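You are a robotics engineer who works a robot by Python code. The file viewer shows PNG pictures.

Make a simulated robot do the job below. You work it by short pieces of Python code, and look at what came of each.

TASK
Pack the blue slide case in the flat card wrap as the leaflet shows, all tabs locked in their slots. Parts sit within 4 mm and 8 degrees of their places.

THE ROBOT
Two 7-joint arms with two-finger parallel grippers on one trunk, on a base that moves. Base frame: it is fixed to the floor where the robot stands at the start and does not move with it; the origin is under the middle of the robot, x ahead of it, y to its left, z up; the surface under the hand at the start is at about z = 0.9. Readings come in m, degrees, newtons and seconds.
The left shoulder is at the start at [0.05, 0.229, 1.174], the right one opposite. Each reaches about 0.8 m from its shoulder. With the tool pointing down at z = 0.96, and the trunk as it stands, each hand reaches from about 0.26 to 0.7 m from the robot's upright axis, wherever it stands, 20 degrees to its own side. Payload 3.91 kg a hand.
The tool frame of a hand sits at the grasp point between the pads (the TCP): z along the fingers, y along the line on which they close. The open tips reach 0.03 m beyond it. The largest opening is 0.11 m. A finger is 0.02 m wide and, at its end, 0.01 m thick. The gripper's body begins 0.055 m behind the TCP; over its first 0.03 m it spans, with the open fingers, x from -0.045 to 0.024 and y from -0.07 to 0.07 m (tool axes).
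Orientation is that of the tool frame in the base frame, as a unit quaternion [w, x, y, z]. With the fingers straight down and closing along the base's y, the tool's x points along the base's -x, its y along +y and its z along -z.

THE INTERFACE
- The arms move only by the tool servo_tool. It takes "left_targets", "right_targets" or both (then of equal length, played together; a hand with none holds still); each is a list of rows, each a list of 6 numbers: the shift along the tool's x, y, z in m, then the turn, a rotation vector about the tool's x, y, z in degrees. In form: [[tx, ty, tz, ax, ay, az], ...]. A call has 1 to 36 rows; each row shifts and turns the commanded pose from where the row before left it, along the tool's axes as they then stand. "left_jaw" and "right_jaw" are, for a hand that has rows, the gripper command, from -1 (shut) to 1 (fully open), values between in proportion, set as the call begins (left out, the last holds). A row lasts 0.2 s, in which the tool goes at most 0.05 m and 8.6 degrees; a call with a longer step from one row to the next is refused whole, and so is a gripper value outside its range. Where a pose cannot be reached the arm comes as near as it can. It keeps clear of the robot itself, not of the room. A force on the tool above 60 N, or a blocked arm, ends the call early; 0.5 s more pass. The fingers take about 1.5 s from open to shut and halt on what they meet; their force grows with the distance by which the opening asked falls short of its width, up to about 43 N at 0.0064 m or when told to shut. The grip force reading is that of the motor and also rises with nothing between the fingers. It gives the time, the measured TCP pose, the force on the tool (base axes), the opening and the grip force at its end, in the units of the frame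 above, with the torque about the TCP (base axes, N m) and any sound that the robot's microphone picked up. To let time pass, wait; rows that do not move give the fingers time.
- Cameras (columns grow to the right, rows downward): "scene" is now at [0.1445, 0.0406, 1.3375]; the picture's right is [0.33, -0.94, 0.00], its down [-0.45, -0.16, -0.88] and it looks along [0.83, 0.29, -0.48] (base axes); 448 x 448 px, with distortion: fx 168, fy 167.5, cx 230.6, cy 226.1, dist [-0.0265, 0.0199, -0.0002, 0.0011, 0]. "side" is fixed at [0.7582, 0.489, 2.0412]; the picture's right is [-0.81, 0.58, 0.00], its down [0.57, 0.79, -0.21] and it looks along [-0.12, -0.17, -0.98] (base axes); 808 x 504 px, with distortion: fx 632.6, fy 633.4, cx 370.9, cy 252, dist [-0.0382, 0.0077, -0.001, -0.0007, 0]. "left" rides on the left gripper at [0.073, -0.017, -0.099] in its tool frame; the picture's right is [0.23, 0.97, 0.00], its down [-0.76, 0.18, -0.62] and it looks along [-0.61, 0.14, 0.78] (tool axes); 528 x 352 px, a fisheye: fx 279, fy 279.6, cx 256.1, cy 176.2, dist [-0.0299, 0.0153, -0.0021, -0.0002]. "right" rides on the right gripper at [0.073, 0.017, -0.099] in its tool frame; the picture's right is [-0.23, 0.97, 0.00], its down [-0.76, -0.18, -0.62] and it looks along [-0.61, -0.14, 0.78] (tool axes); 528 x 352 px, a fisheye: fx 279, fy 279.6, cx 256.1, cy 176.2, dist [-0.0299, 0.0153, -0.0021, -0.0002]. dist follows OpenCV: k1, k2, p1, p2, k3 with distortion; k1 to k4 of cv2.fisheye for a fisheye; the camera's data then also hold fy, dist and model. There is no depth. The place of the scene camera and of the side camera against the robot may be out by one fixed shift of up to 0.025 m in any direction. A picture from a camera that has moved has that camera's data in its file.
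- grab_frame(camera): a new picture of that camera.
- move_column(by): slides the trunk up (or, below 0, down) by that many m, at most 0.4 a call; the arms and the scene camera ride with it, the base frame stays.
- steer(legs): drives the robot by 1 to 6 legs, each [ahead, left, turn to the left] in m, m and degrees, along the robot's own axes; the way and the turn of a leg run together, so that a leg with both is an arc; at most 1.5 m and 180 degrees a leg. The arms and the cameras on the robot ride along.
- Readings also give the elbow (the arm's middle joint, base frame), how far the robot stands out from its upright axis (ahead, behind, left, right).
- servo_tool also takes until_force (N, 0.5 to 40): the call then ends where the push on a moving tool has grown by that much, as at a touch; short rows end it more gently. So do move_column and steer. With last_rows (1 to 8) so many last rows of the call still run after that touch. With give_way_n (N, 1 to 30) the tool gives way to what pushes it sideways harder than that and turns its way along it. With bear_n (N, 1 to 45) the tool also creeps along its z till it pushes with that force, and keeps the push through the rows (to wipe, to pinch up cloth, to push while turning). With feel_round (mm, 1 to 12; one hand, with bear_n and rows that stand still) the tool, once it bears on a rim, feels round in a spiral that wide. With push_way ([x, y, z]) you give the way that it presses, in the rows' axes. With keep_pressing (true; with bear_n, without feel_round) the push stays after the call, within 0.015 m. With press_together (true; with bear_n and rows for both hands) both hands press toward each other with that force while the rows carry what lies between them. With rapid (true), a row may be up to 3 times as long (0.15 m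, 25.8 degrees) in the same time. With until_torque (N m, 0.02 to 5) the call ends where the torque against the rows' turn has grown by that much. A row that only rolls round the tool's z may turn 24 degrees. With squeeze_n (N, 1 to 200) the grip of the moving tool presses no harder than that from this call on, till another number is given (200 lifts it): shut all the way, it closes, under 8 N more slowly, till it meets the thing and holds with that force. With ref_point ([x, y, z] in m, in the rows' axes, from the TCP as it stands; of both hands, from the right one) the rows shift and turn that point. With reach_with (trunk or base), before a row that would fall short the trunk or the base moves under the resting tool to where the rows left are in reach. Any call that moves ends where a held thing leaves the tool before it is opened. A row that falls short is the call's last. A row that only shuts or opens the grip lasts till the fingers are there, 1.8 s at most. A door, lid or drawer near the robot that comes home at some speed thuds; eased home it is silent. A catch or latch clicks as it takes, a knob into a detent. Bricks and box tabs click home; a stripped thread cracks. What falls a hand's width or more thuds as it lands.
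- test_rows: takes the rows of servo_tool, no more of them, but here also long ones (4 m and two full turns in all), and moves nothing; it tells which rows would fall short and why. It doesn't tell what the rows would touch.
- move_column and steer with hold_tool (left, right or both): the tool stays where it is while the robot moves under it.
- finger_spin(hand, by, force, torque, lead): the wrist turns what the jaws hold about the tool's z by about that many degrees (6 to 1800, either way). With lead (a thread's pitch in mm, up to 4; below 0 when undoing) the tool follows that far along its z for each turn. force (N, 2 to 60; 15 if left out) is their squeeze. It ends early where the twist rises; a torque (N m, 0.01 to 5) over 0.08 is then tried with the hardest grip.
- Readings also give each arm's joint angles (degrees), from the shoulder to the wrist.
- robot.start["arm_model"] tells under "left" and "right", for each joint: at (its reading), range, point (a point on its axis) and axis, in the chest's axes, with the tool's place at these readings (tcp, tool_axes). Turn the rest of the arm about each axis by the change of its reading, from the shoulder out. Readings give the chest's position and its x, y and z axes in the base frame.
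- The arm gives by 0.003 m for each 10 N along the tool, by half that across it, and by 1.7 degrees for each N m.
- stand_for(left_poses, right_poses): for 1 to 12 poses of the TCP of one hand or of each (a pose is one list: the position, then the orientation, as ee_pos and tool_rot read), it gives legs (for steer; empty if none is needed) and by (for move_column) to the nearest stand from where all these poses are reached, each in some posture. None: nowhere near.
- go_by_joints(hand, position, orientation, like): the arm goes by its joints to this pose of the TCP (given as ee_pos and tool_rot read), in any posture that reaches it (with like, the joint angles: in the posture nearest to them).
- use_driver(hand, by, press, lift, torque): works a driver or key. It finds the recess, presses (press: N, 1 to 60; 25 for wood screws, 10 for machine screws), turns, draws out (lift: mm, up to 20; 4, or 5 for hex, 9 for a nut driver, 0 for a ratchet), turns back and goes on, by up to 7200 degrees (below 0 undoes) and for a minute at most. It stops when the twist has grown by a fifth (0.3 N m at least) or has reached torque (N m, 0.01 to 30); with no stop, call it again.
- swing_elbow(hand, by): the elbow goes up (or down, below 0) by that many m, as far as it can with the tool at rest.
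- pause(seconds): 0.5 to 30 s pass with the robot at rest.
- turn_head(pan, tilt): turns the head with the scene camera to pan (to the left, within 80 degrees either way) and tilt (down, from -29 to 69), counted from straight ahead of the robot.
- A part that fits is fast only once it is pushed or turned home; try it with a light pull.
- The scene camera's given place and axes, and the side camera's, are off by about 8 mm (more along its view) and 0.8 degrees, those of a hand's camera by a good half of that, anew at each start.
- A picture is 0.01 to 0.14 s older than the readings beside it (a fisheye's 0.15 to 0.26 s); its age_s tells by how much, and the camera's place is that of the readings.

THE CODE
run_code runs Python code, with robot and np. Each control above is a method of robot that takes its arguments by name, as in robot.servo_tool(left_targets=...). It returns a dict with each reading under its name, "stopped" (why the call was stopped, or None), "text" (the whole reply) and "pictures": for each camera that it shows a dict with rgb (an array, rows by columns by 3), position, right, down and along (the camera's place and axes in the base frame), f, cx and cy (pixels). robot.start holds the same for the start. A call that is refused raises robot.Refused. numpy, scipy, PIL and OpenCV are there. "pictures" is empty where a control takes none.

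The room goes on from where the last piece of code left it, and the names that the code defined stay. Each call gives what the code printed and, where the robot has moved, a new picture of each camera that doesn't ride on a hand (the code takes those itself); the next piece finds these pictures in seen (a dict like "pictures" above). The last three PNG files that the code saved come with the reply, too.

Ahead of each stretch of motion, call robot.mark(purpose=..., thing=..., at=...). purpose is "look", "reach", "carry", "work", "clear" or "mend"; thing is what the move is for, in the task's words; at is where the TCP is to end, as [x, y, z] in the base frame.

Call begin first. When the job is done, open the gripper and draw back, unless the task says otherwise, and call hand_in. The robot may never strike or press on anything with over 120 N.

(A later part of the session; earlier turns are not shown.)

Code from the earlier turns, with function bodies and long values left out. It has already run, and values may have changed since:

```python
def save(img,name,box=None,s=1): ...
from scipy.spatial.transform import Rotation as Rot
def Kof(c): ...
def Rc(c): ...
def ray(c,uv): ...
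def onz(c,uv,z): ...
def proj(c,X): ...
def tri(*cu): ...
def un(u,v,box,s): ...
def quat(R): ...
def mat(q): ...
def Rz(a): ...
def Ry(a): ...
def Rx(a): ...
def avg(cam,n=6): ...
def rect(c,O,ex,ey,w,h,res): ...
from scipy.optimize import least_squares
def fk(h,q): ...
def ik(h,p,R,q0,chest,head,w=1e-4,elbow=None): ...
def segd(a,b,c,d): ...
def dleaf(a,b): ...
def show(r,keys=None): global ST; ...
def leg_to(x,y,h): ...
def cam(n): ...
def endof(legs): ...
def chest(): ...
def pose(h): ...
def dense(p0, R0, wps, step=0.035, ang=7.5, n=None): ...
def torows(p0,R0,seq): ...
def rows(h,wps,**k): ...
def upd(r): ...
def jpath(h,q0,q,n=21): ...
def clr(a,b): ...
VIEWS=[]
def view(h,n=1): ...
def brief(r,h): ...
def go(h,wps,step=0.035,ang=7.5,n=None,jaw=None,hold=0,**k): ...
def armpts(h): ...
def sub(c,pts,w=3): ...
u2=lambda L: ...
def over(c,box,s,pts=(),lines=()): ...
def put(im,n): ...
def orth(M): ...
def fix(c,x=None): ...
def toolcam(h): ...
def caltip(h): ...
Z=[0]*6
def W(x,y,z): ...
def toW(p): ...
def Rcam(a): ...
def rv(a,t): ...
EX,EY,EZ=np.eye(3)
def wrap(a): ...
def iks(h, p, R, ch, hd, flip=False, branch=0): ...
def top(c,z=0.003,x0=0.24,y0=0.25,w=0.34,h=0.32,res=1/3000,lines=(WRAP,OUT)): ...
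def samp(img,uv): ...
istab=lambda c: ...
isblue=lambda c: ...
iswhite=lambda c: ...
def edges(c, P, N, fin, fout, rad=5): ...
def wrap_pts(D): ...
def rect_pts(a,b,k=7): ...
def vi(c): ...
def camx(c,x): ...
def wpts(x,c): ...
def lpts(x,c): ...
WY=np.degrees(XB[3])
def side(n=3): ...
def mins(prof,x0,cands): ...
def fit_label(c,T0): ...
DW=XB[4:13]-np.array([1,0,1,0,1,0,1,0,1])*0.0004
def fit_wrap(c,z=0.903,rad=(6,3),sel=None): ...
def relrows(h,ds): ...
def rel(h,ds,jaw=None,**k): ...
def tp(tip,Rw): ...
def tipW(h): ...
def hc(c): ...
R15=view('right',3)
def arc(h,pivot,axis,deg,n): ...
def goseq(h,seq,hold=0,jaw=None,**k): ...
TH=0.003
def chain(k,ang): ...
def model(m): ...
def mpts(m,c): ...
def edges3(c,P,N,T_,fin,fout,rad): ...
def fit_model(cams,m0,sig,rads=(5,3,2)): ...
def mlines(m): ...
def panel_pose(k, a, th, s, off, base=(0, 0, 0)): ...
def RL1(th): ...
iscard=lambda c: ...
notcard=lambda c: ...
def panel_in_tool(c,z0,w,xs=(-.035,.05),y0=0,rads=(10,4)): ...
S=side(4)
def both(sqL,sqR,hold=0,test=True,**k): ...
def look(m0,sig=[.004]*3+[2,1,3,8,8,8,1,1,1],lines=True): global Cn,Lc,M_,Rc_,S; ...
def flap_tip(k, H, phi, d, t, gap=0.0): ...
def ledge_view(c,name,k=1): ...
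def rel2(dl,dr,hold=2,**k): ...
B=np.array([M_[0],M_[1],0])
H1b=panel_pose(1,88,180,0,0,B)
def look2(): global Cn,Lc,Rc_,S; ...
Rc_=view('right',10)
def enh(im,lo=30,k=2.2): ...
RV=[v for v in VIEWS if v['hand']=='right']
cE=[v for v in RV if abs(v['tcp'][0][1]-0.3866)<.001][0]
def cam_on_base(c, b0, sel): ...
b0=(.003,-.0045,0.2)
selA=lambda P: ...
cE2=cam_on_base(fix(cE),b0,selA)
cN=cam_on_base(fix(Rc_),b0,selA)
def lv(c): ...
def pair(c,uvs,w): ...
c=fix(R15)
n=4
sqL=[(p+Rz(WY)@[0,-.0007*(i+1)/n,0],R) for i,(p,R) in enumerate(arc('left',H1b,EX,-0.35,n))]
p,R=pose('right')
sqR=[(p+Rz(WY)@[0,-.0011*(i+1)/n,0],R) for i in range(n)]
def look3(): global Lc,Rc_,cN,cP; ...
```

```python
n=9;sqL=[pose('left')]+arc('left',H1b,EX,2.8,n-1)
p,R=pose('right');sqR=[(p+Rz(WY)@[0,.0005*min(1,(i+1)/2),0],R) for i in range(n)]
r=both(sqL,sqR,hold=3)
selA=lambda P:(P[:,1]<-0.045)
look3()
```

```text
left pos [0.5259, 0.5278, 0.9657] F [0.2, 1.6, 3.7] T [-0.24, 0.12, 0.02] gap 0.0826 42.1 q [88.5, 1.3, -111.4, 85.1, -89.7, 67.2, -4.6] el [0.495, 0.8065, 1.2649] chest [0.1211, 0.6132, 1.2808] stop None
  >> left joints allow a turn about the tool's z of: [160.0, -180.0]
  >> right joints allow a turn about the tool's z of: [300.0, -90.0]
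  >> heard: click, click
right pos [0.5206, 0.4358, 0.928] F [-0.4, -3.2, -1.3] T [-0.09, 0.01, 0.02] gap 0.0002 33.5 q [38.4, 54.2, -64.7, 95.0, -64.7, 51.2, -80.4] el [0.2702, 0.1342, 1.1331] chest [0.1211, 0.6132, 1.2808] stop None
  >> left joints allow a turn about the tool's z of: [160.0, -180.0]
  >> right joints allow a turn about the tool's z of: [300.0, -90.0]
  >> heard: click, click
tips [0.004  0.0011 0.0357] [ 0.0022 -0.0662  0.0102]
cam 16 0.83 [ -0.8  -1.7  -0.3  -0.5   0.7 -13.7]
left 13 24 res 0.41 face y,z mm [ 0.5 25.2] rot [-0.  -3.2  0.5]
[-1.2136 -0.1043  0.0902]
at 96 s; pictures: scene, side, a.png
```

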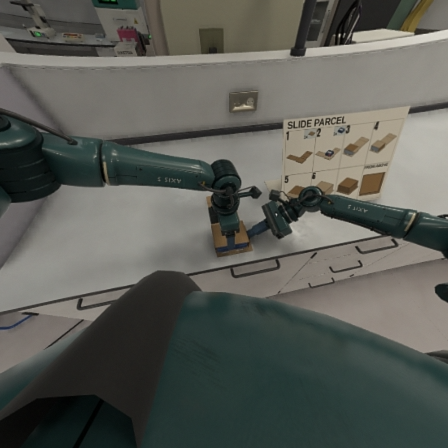

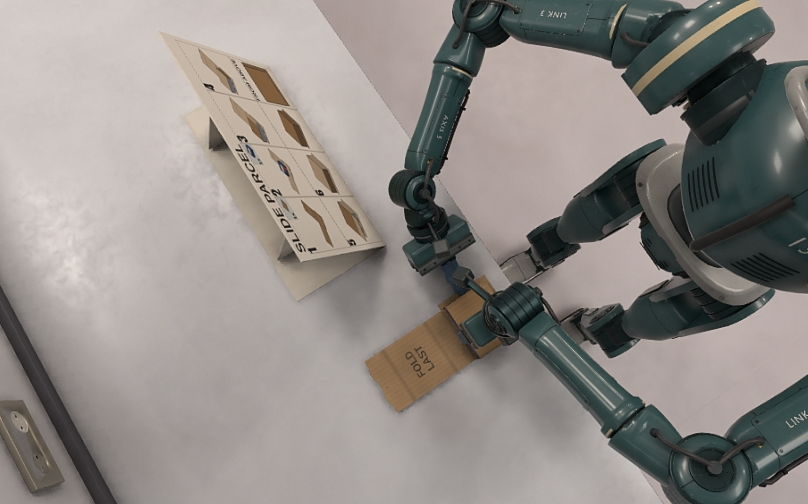

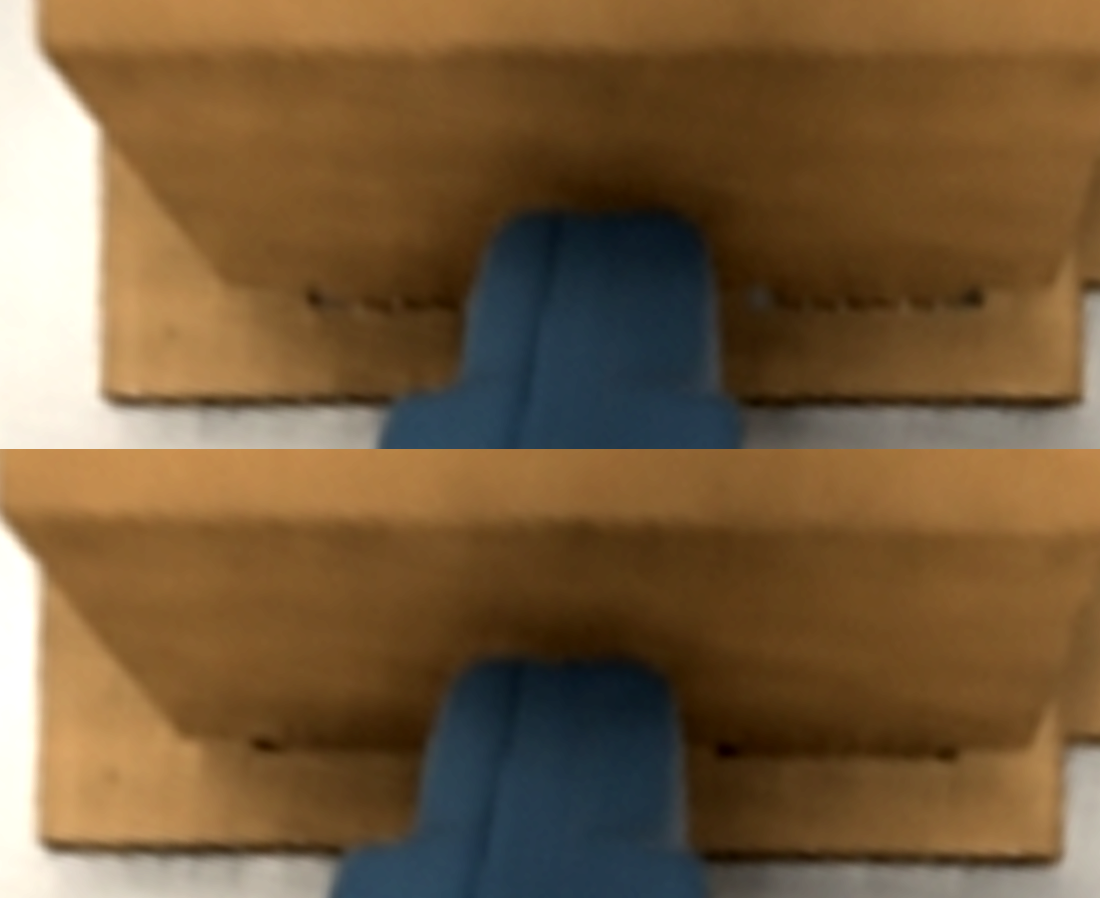

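```python
robot.mark(purpose='clear',thing='end flap of the FOLD FIRST arm',at=tp((0,-.115,.075),Rx(45)@Rcam(90))[0].tolist())
tr=tipW('right')
r=go('right',[tp(tr+[0,-.012,.006],Rx(54)@Rcam(90)),tp((0,-.115,.075),Rx(45)@Rcam(90))],step=.012,jaw=None)
robot.mark(purpose='work',thing='card wrap, light pull on the first lock',at=(pose('left')[0]+[0,0,.005]).tolist())
n=5;sq=[(p+[0,0,.006*(i+1)/n],R) for i,(p,R) in enumerate(arc('left',tipW('left'),EX,-0.5,n))]
r=goseq('left',sq,hold=3)
look([B[0],B[1],0.004,0,0,0.3,89,91,90,0,0,0],[.004]*3+[2,2,3,4,4,1,2,1,1],lines=False)
panel_in_tool(Lc,0.024,0.0843,xs=(-.04,.05),rads=(4,3))
put(enh(over(Rc_,(170,20,370,150),5),20,1.6),'b.png')
```

```text
right pos [0.5174, 0.3895, 0.998] F [-0.1, -0.9, 0.1] T [0.01, -0.01, -0.02] gap 0.0002 32.9 q [46.4, 64.1, -63.2, 104.7, -68.9, 58.8, -68.3] el [0.2554, 0.1045, 1.18] chest [0.1211, 0.6135, 1.2808] stop None
  >> right joints allow a turn about the tool's z of: [250.0, -100.0]
left pos [0.5257, 0.5271, 0.9702] F [0.3, 0.4, -0.7] T [-0.03, 0.04, -0.02] gap 0.0826 42.1 q [89.0, 1.8, -111.1, 85.9, -89.5, 67.5, -4.4] el [0.4939, 0.8127, 1.2646] chest [0.1213, 0.6132, 1.2808] stop None
  >> left joints allow a turn about the tool's z of: [160.0, -180.0]
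tip [0.0038 0.0004 0.0402]
fit [(65, 0.22), (45, 0.29), (50, 0.74)] base mm [ 2.6 -4.2  4.7] rpy [ 2.7 -1.1  0.3] arm1 [89.9 87.2 89.9] arm2 [-0.4  0.  -0.6] cam [ 0.  -0.1 -0.  -1.1  0.9  0.7 -0.   0.9 -0.1]
left 13 24 res 0.34 face y,z mm [ 0.5 25.1] rot [-0.  -3.   0.4]
at 100 s; pictures: scene, side, a.png, b.png
```

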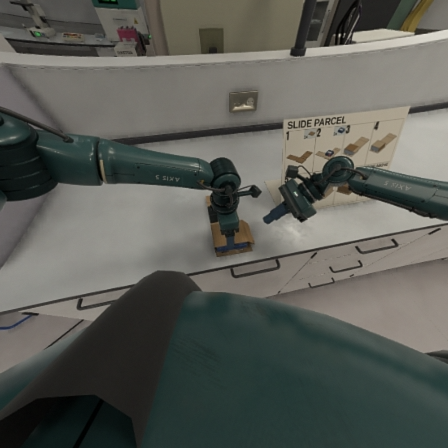

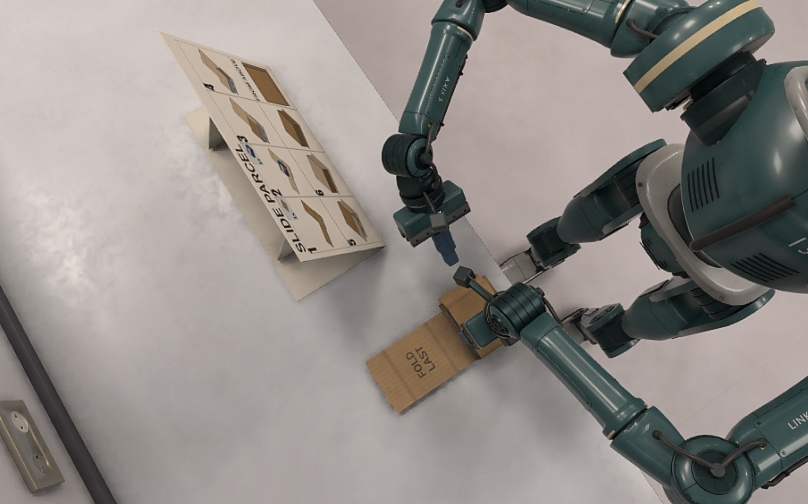

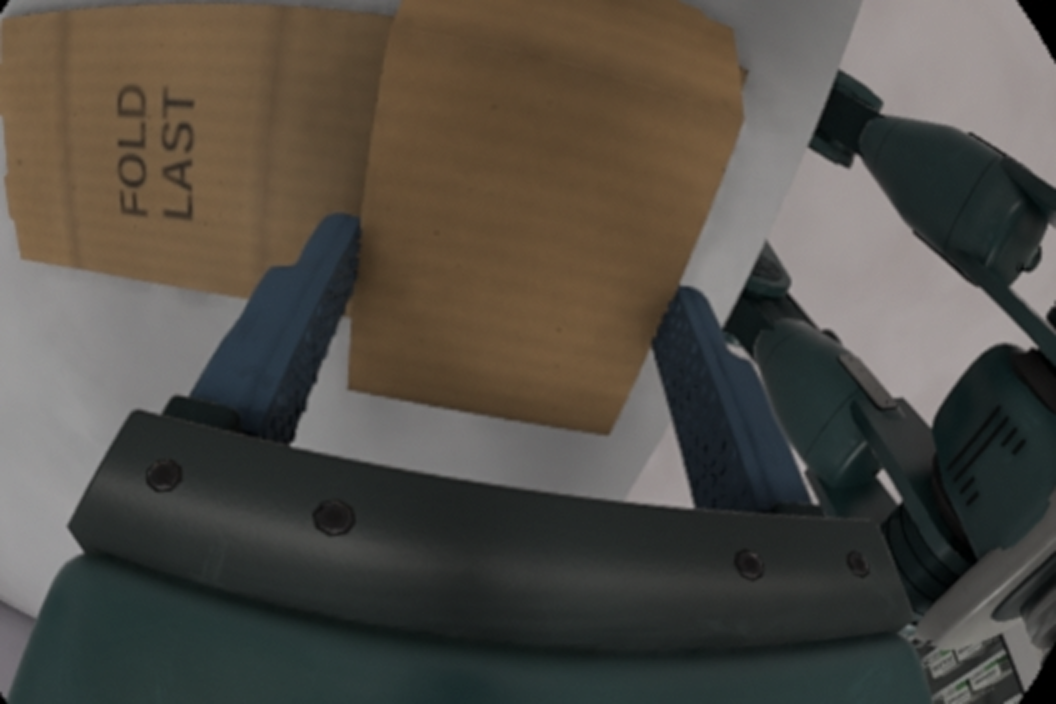

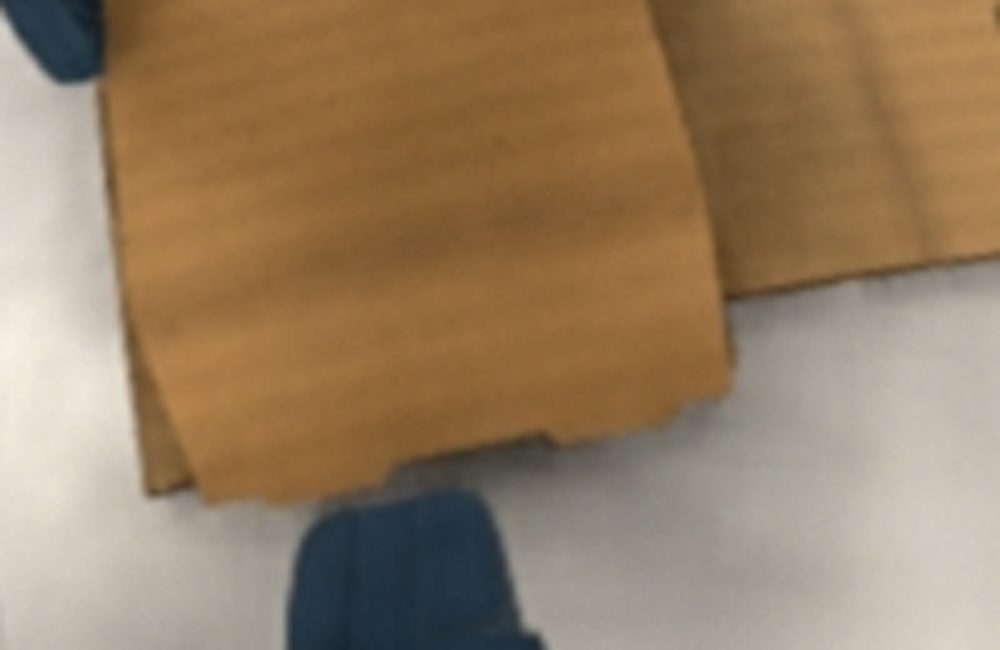

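```python
M_=fit_model([S,fix(Lc),fix(Rc_)],[B[0],B[1],0.003,2.5,0,0.3,89,90,42,0,0,0],[.004]*3+[2,2,3,4,4,15,2,1,1],rads=(8,4,2))
B=np.array([M_[0],M_[1],0]);H1=np.array([B[0]+.0004,B[1]-.052,.0425]);RR=Rx(54)@Rcam(90)
ph0=M_[3]+M_[6]+M_[7]+M_[8]-180;print(ph0,flap_tip(1,H1,78,.0315,54))
robot.mark(purpose='mend',thing='end flap of the FOLD FIRST arm',at=tp(flap_tip(1,H1,88,.0305,54),RR)[0].tolist())
n=8
sqL=dense(*pose('left'),[tp((.0038,-.0005,.0373),RL1(174.8))],n=n)
sqR=dense(*pose('right'),[tp(flap_tip(1,H1,ph0-3,.031,54,.016),RR),tp(flap_tip(1,H1,ph0-3,.031,54,.003),RR)],n=n)
for phi in np.linspace(ph0,79,10):
    sqR.append(tp(flap_tip(1,H1,phi,.031,54),RR));sqL.append(sqL[-1])
if 30<ph0<60:
    r=both(sqL,sqR,hold=2);look3()
    put(over(fix(Rc_),(140,30,360,170),4.8),'b.png')
```

```text
fit [(74, 0.21), (51, 0.22), (52, 0.51)] base mm [ 2.8 -4.   4.6] rpy [ 2.8 -1.   0.2] arm1 [87.4 89.9 52.3] arm2 [-0.4  0.1 -0.4] cam [ 0.  -0.1 -0.  -0.7  0.6  0.8  0.2  1.3 -0.6]
52.47651764102534 [ 0.0032 -0.068   0.0128]
left pos [0.5264, 0.5301, 0.9656] F [0.1, 2.2, 0.5] T [0.21, -0.09, 0.01] gap 0.0826 42.4 q [88.2, 4.2, -110.7, 87.8, -90.9, 64.2, -4.6] el [0.4924, 0.821, 1.2662] chest [0.1212, 0.6133, 1.2808] stop None
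  >> left joints allow a turn about the tool's z of: [160.0, -170.0]
  >> right joints allow a turn about the tool's z of: [300.0, -90.0]
right pos [0.5223, 0.435, 0.93] F [0.6, -1.6, 0.9] T [0.02, 0.04, -0.01] gap 0.0002 33.2 q [37.8, 54.3, -63.7, 95.1, -64.8, 51.6, -80.6] el [0.2696, 0.1332, 1.1335] chest [0.1212, 0.6133, 1.2808] stop None
  >> left joints allow a turn about the tool's z of: [160.0, -170.0]
  >> right joints allow a turn about the tool's z of: [300.0, -90.0]
tips [0.0045 0.0015 0.0357] [ 0.004  -0.0669  0.0123]
cam 24 0.46 [-1.2 -1.8  3.6 -0.3  1.3 -2.2]
left 13 24 res 0.38 face y,z mm [ 0.5 25.3] rot [-0.  -3.3  0.6]
[-4.8616 -0.2554  0.0872]
at 104 s; pictures: scene, side, a.png, b.png
```

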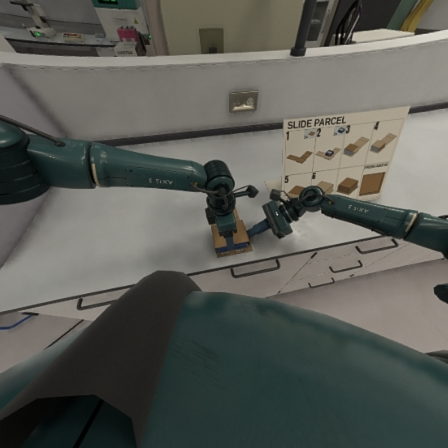

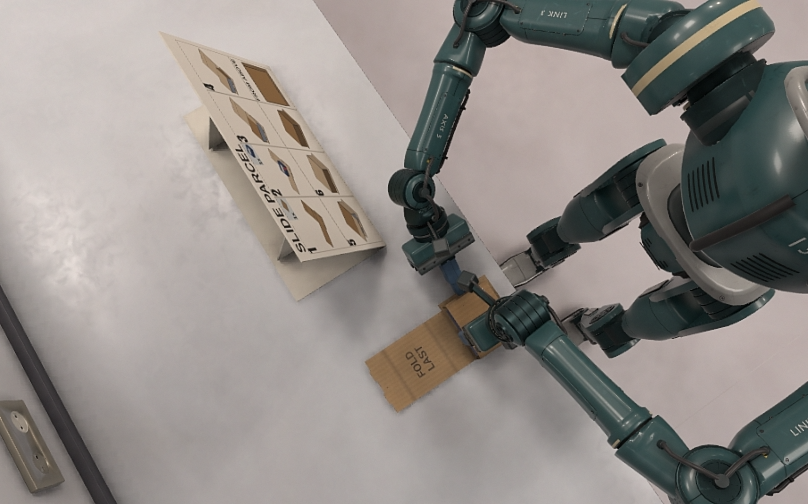

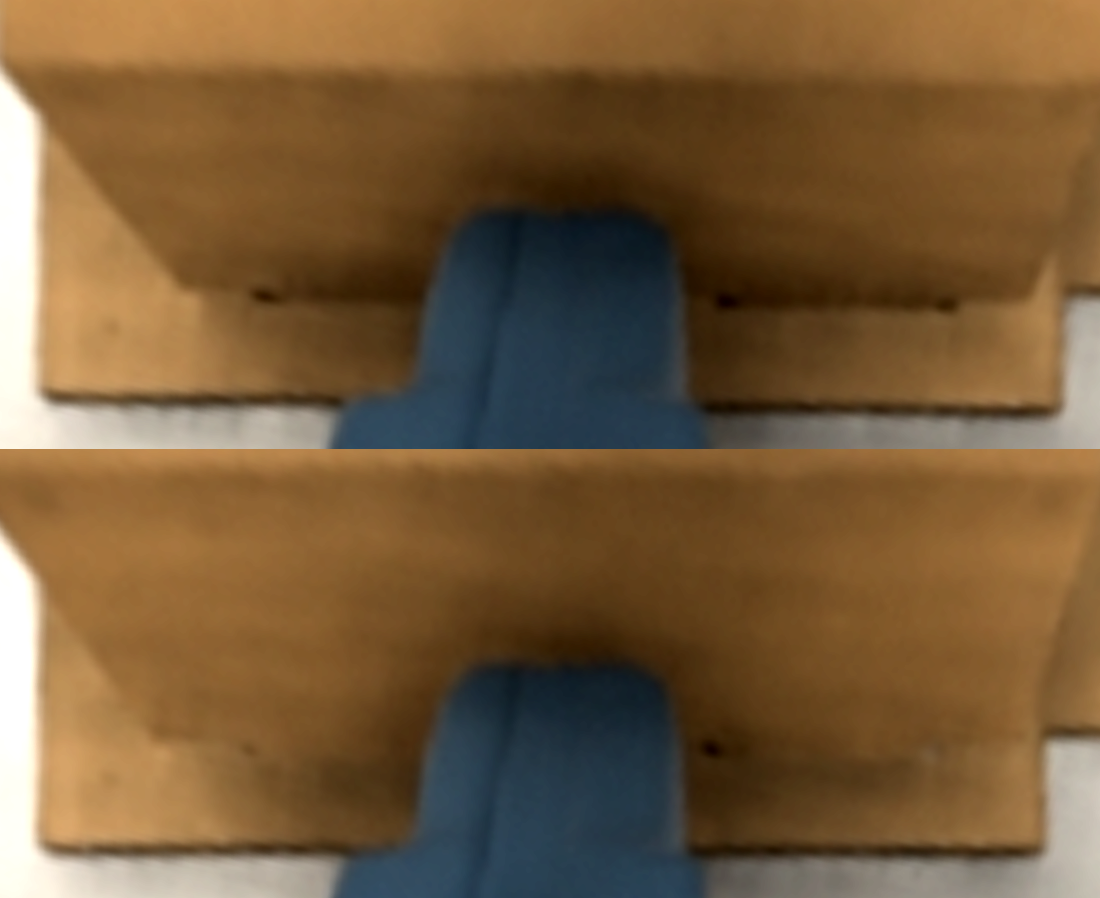

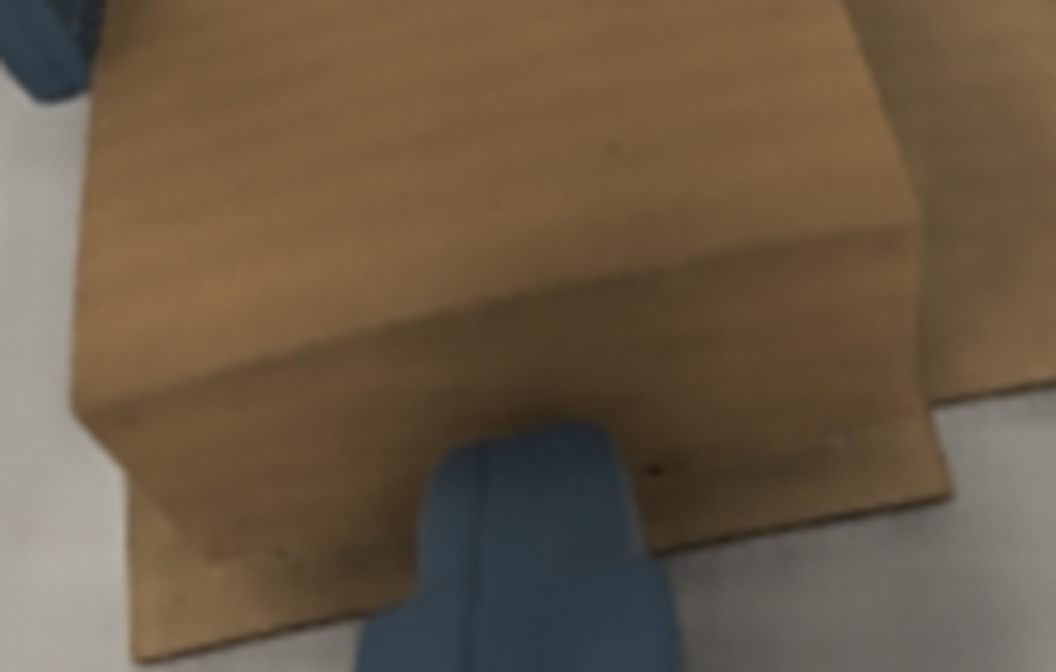

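```python
H1b=panel_pose(1,88,180,0,0,B)
n=5;sqL=[(p+Rz(WY)@[0,-.0009*(i+1)/n,0],R) for i,(p,R) in enumerate(arc('left',H1b,EX,0.9,n))]
p,R=pose('right');sqR=[(p+Rz(WY)@[0,.0011*min(1,(i+1)/3),-.001*(i+1)/n],R) for i in range(n)]
r=both(sqL,sqR,hold=2);look3()
```

```text
left pos [0.5256, 0.5267, 0.967] F [1.1, 3.2, 3.5] T [0.05, 0.0, -0.01] gap 0.0826 42.1 q [88.2, 3.7, -110.7, 87.4, -90.8, 64.6, -4.6] el [0.4947, 0.8178, 1.263] chest [0.1212, 0.6133, 1.2808] stop None
  >> left joints allow a turn about the tool's z of: [160.0, -170.0]
  >> right joints allow a turn about the tool's z of: [300.0, -90.0]
right pos [0.5223, 0.4348, 0.9309] F [-0.5, -2.5, -1.3] T [-0.12, 0.02, -0.01] gap 0.0002 33.1 q [37.8, 54.2, -63.8, 95.0, -65.0, 51.6, -80.5] el [0.2696, 0.1332, 1.1335] chest [0.1212, 0.6133, 1.2808] stop None
  >> left joints allow a turn about the tool's z of: [160.0, -170.0]
  >> right joints allow a turn about the tool's z of: [300.0, -90.0]
tips [ 0.0038 -0.0017  0.0371] [ 0.004  -0.0671  0.0131]
cam 24 0.35 [-0.5 -2.4  1.5 -0.2  0.6 -0.8]
left 13 24 res 0.42 face y,z mm [ 0.6 25.4] rot [-0.  -3.5  0.7]
[-4.5343 -0.2491  0.0077]
at 105 s; pictures: scene, side, a.png
```

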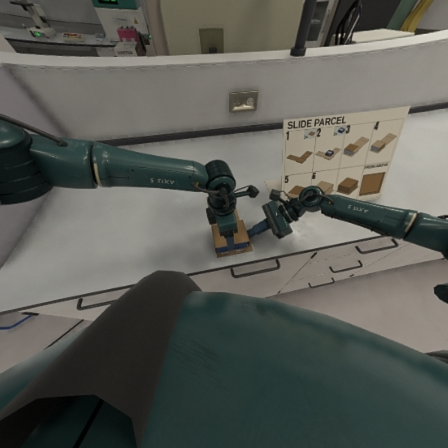

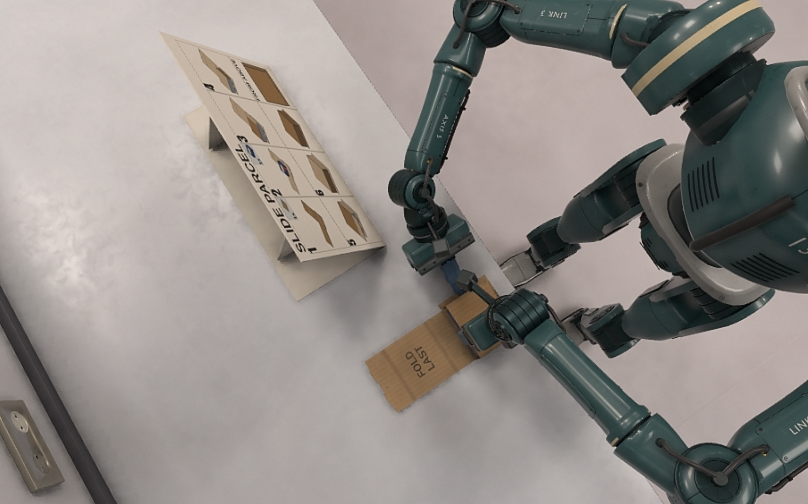

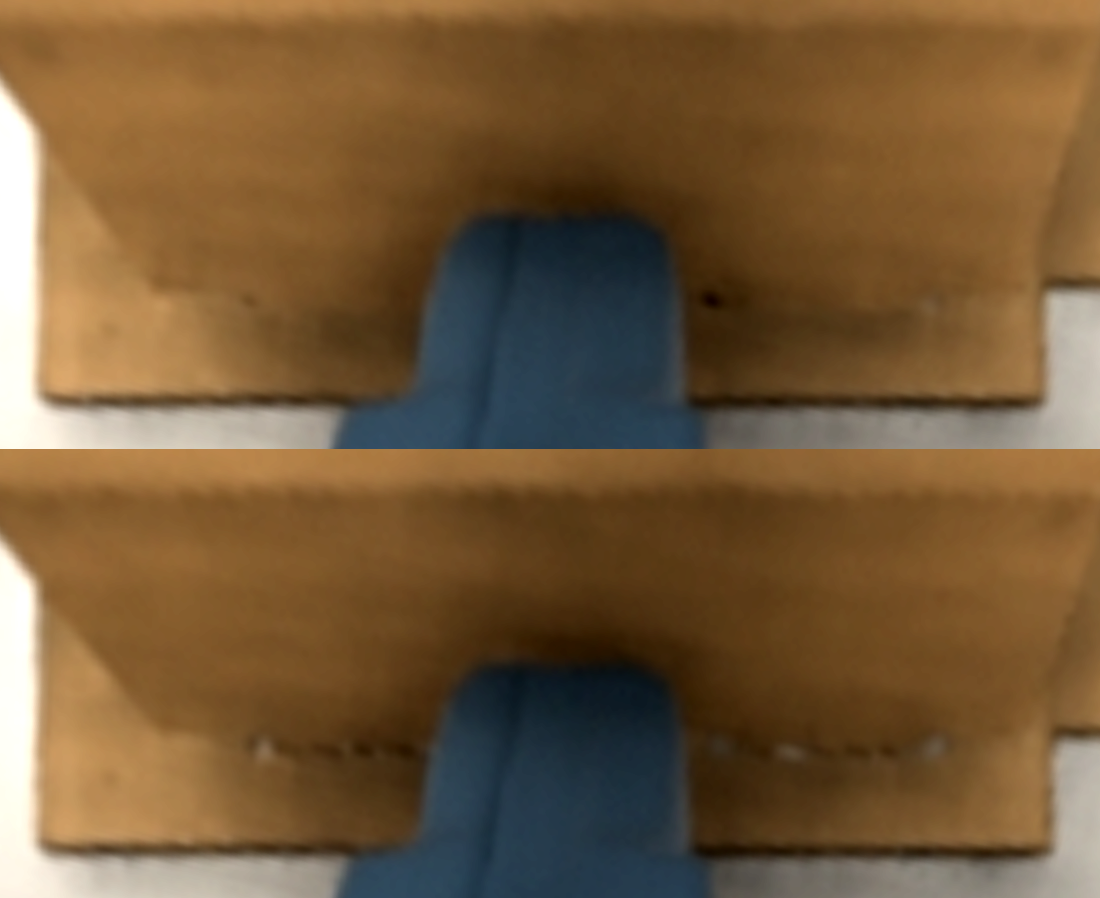

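```python
n=10;sqL=[pose('left')]+arc('left',H1b,EX,3.4,n-1)
p,R=pose('right');sqR=[(p+Rz(WY)@[0,.0007*min(1,(i+1)/2),-.0015*(i+1)/n],R) for i in range(n)]
r=both(sqL,sqR,hold=3);look3()
put(enh(np.hstack([over(Rc_,(160,110,230,175),8),over(Rc_,(272,90,342,155),8)])),'b.png')
```

```text
left pos [0.5258, 0.525, 0.9645] F [-0.1, 3.3, 4.6] T [-0.22, 0.13, 0.01] gap 0.0826 42.3 q [88.3, 1.4, -111.2, 85.2, -90.1, 67.0, -4.5] el [0.4929, 0.8104, 1.2653] chest [0.1211, 0.6133, 1.2808] stop None
  >> left joints allow a turn about the tool's z of: [160.0, -180.0]
  >> right joints allow a turn about the tool's z of: [300.0, -90.0]
  >> heard: click, click
right pos [0.5221, 0.4357, 0.9278] F [-0.5, -3.1, -1.6] T [-0.1, 0.02, 0.01] gap 0.0002 33.8 q [37.9, 54.0, -63.9, 94.9, -65.2, 51.5, -80.4] el [0.2695, 0.1351, 1.1294] chest [0.1211, 0.6133, 1.2808] stop None
  >> left joints allow a turn about the tool's z of: [160.0, -180.0]
  >> right joints allow a turn about the tool's z of: [300.0, -90.0]
  >> heard: click, click
tips [ 0.0041 -0.0019  0.0345] [ 0.0038 -0.0663  0.01  ]
cam 24 0.41 [ 0.  -2.   1.  -0.4  0.3 -4.1]
left 13 24 res 0.36 face y,z mm [ 0.5 25.2] rot [-0.  -2.9  0.5]
[-1.6965 -0.2756  0.0902]
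at 108 s; pictures: scene, side, a.png, b.png
```

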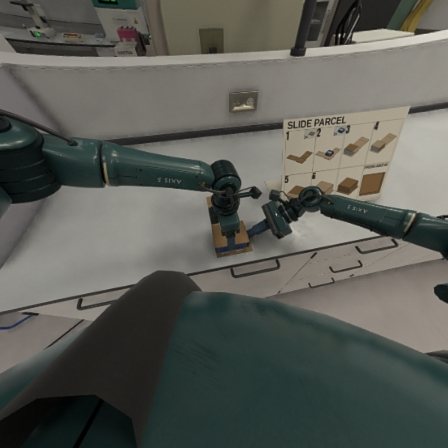

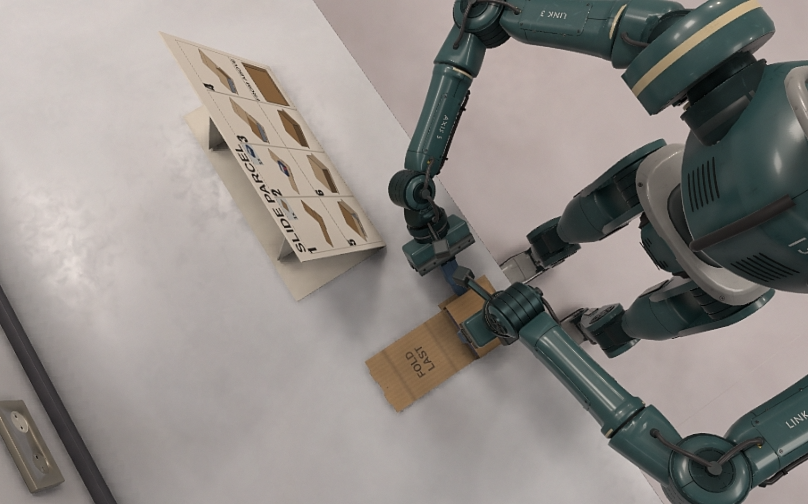

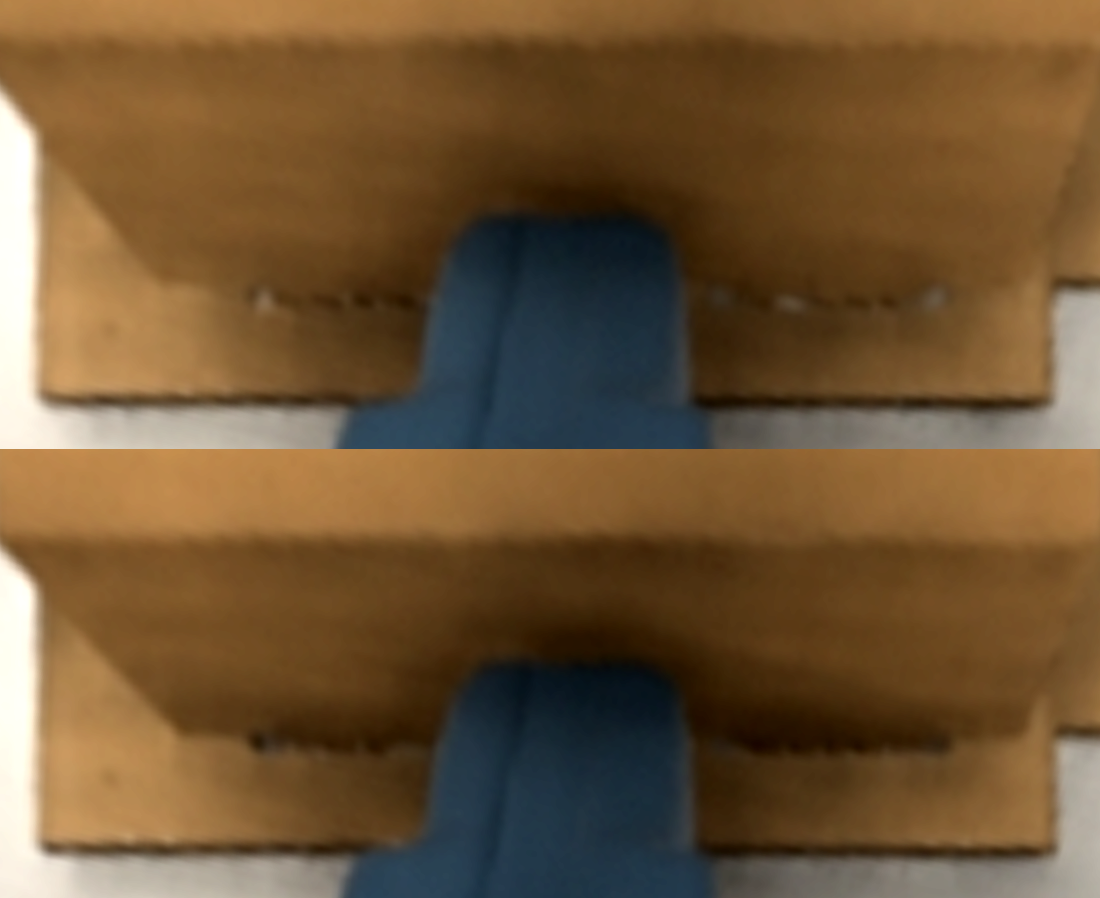

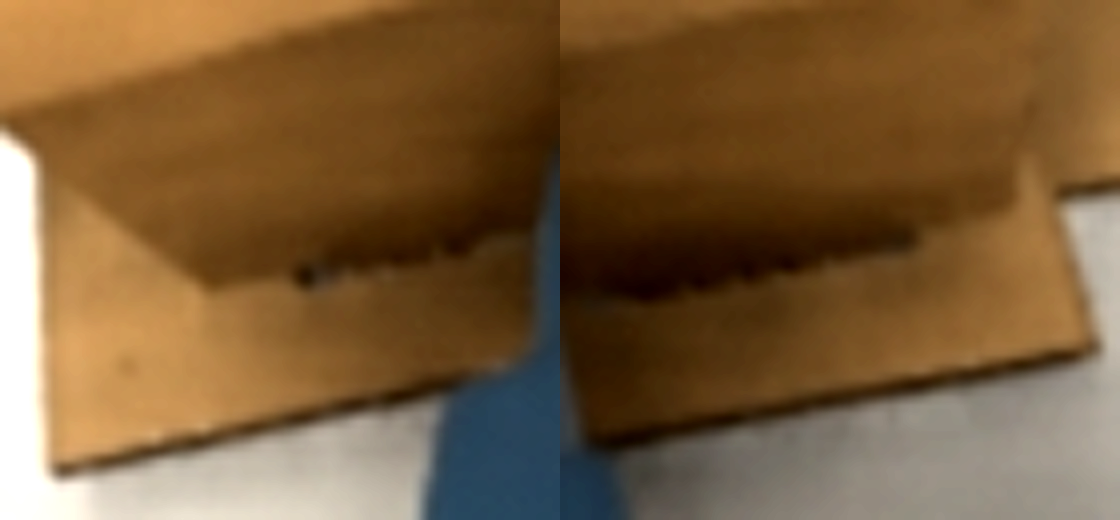

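```python
robot.mark(purpose='work',thing='tabs of the FOLD FIRST arm',at=pose('left')[0].tolist())
r=robot.servo_tool(left_targets=[Z]*8,bear_n=20);brief(r,'left');print(r['right_ft_force'],tipW('left'))
look3()
```

```text
left pos [0.5259, 0.5249, 0.9643] F [-1.3, 5.7, 19.6] T [0.02, 0.22, -0.01] gap 0.0826 41.8 q [88.1, 1.1, -111.2, 84.6, -89.9, 67.3, -4.8] el [0.495, 0.8077, 1.2652] chest [0.1202, 0.6131, 1.2798] stop None
  >> left joints allow a turn about the tool's z of: [160.0, -170.0]
[0.3, -3.4, -2.3] [ 0.0042 -0.0019  0.0343]
cam 24 0.39 [-0.2 -2.1  1.5 -0.3  0.4 -2.2]
left 13 24 res 0.55 face y,z mm [ 0.6 25.4] rot [-0.  -2.8  0.7]
[-1.455  -0.19    0.0902]
at 110 s; pictures: scene, side, a.png
```

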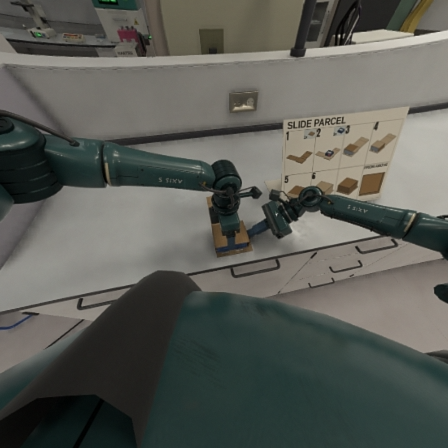

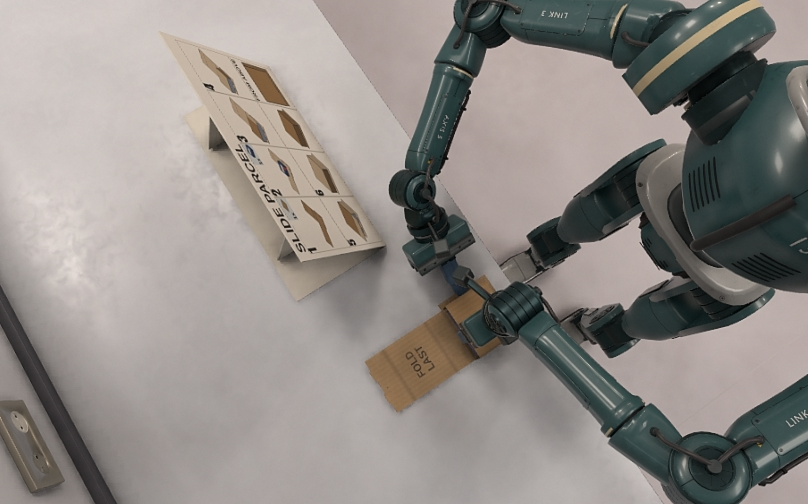

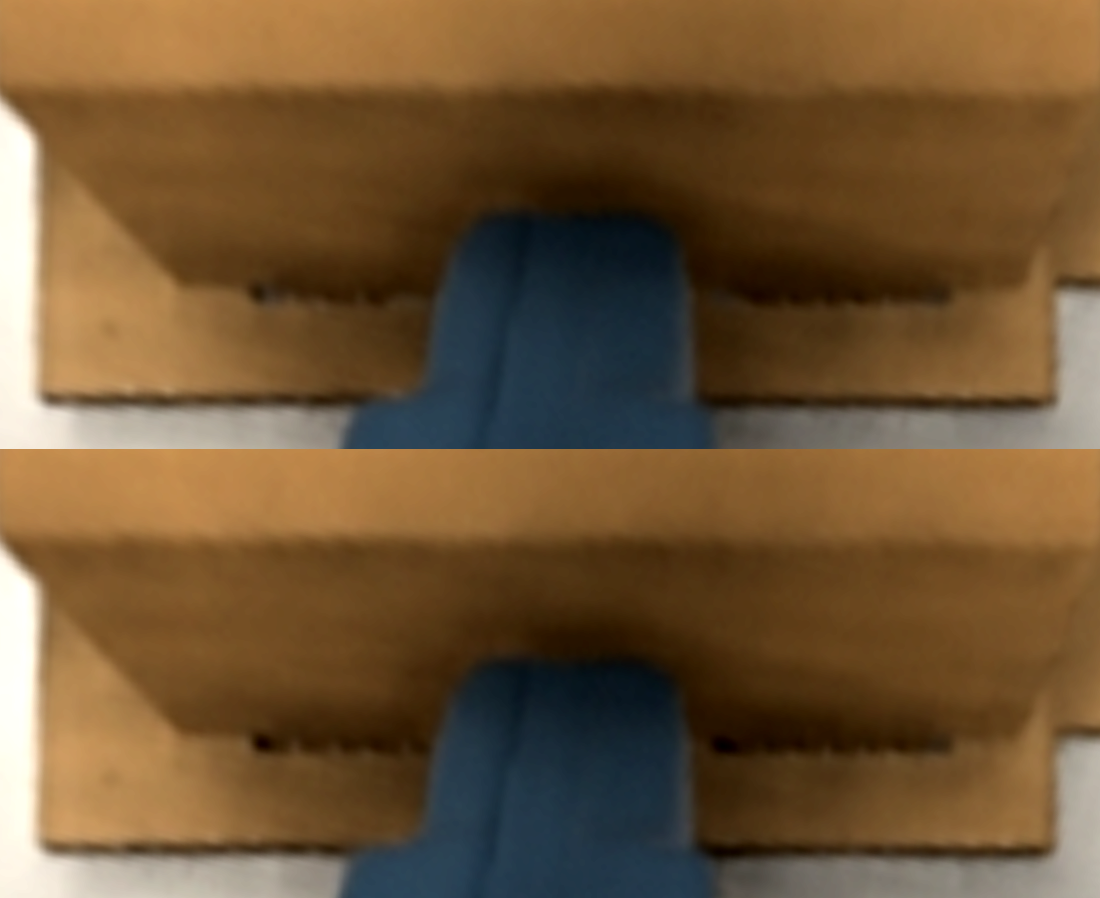

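```python
tr=tipW('right')
RP=Rx(72)@Rcam(90);Bn=np.array([.0035,-.0045,0])
tpress=np.array([Bn[0],Bn[1]-.049+.003,.039+.0095])
robot.mark(purpose='work',thing='tabs of the FOLD FIRST arm',at=tp(tpress,RP)[0].tolist())
r=go('right',[tp(tr+[0,-.006,.001],RR)],step=.003);print(r['left_ft_force'],r['left_torque'])
look3()
wp=[tp(tr+[0,-.004,.025],Rx(62)@Rcam(90)),tp(tpress+[0,-.012,.007],RP),tp(tpress+[0,0,.006],RP)]
print(robot.test_rows(right_targets=rows('right',wp+[tp(tpress+[0,0,-.004],RP)],step=.008))['text'])
```

```text
right pos [0.5209, 0.4306, 0.9287] F [-0.7, -0.5, -0.3] T [0.01, -0.01, -0.02] gap 0.0002 33.6 q [37.5, 54.1, -63.2, 93.7, -63.7, 52.8, -82.2] el [0.2689, 0.1338, 1.1311] chest [0.1202, 0.6133, 1.2798] stop None
  >> right joints allow a turn about the tool's z of: [300.0, -90.0]
[0.1, 3.9, 20.1] [0.15, 0.22, 0.0]
cam 16 1.05 [ -1.7  -3.1   2.1  -0.3   1.6 -13.3]
left 13 24 res 0.47 face y,z mm [ 0.5 25.2] rot [-0.  -2.2  0.6]
[-1.1318 -0.1839  0.0077]
every row is in reach
at 112 s; pictures: scene, side, a.png
```

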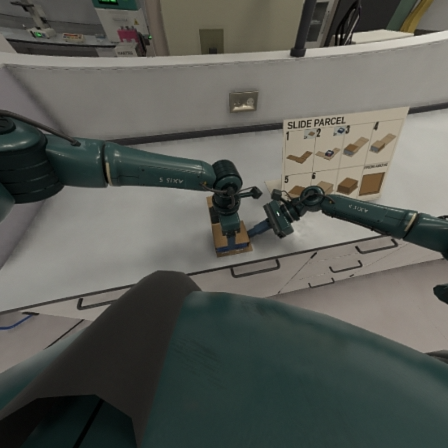

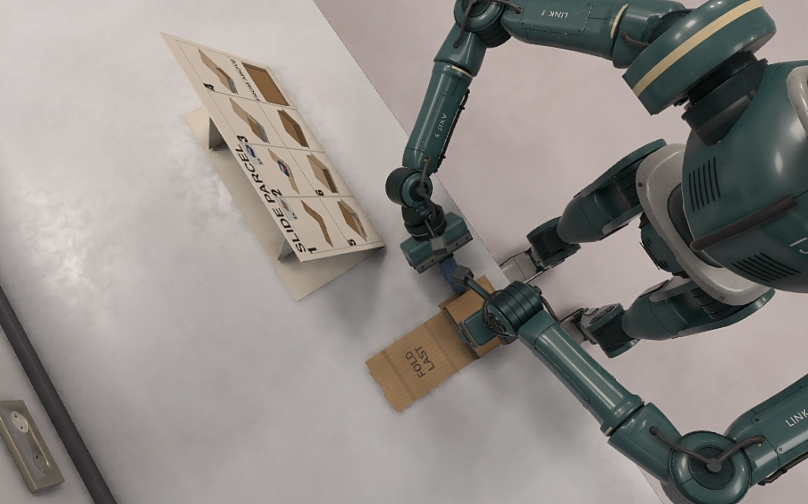

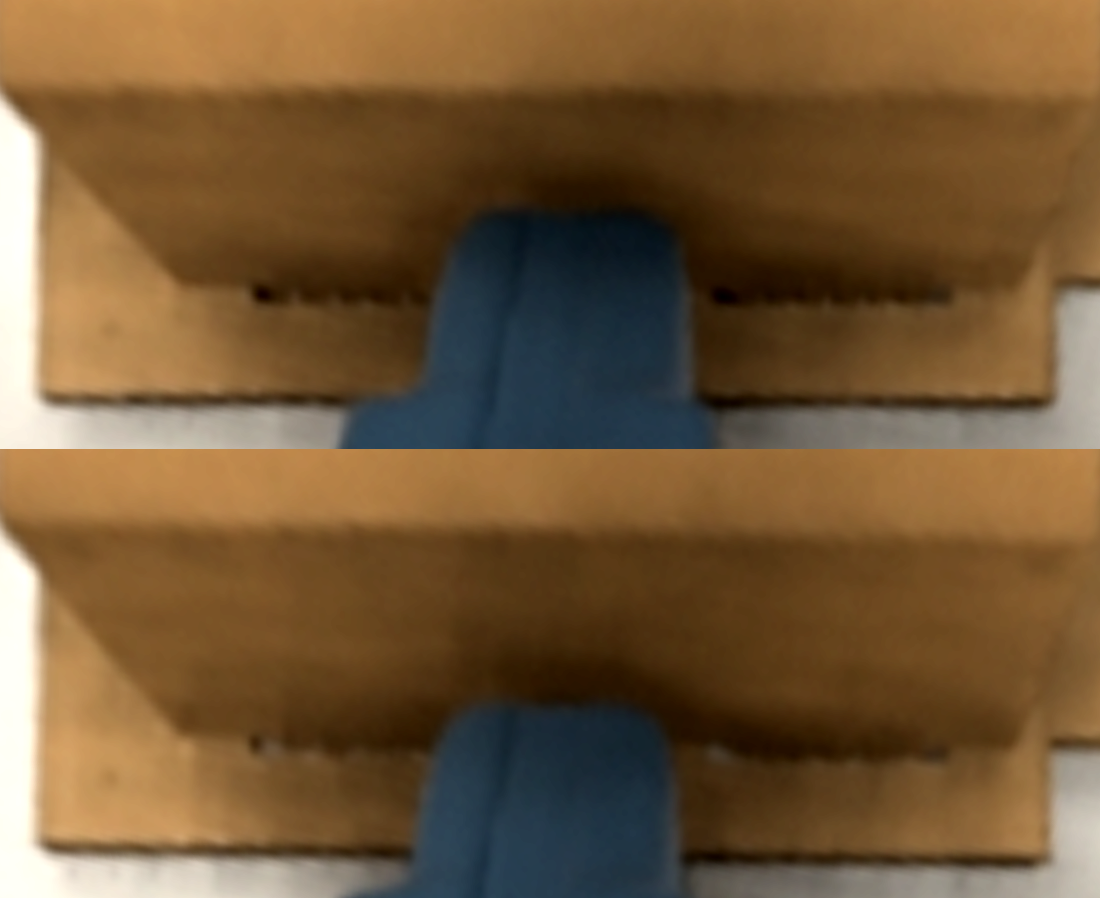

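```python
r=go('right',wp,step=.008);print(tipW('right'))
r=rel('right',[(0,0,-.0012)]*13,until_force=15);print(r['left_ft_force'],r['left_torque'],tipW('right'))
look3();save(Rc_['rgb'],'b.png',None,2)
```

```text
right pos [0.5233, 0.4484, 0.9642] F [-0.7, 0.3, 0.4] T [-0.01, -0.02, 0.02] gap 0.0002 32.9 q [30.4, 51.2, -54.3, 90.2, -46.2, 57.3, -95.9] el [0.2577, 0.144, 1.1053] chest [0.1202, 0.6133, 1.2798] stop None
  >> right joints allow a turn about the tool's z of: [320.0, -80.0]
[ 0.0042 -0.0491  0.055 ]
right pos [0.5241, 0.4465, 0.9559] F [-0.2, -0.2, 2.6] T [0.06, 0.03, -0.01] gap 0.0002 33.5 q [30.5, 50.7, -55.3, 88.6, -44.3, 57.6, -98.1] el [0.2559, 0.1483, 1.1036] chest [0.1197, 0.6142, 1.2779] stop stopped in row 13 (right hand): the force on the tool changed by as much as was asked; the commanded pose now lies on the row's line, as far along as the tool got
  >> right joints allow a turn about the tool's z of: [320.0, -80.0]
  >> stopped in row 13 (right hand): the force on the tool changed by as much as was asked; the commanded pose now lies on the row's line, as far along as the tool got
[-1.0, 1.2, 2.0] [0.03, 0.07, -0.03] [ 0.0051 -0.0509  0.0472]
cam 23 0.25 [-0.6 -1.   3.5 -0.2  0.3 -0.7]
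left 13 24 res 0.53 face y,z mm [ 0.5 25.1] rot [-0.  -2.3  0.5]
[-1.131  -0.1838 -0.0718]
at 117 s; pictures: scene, side, a.png, b.png
```

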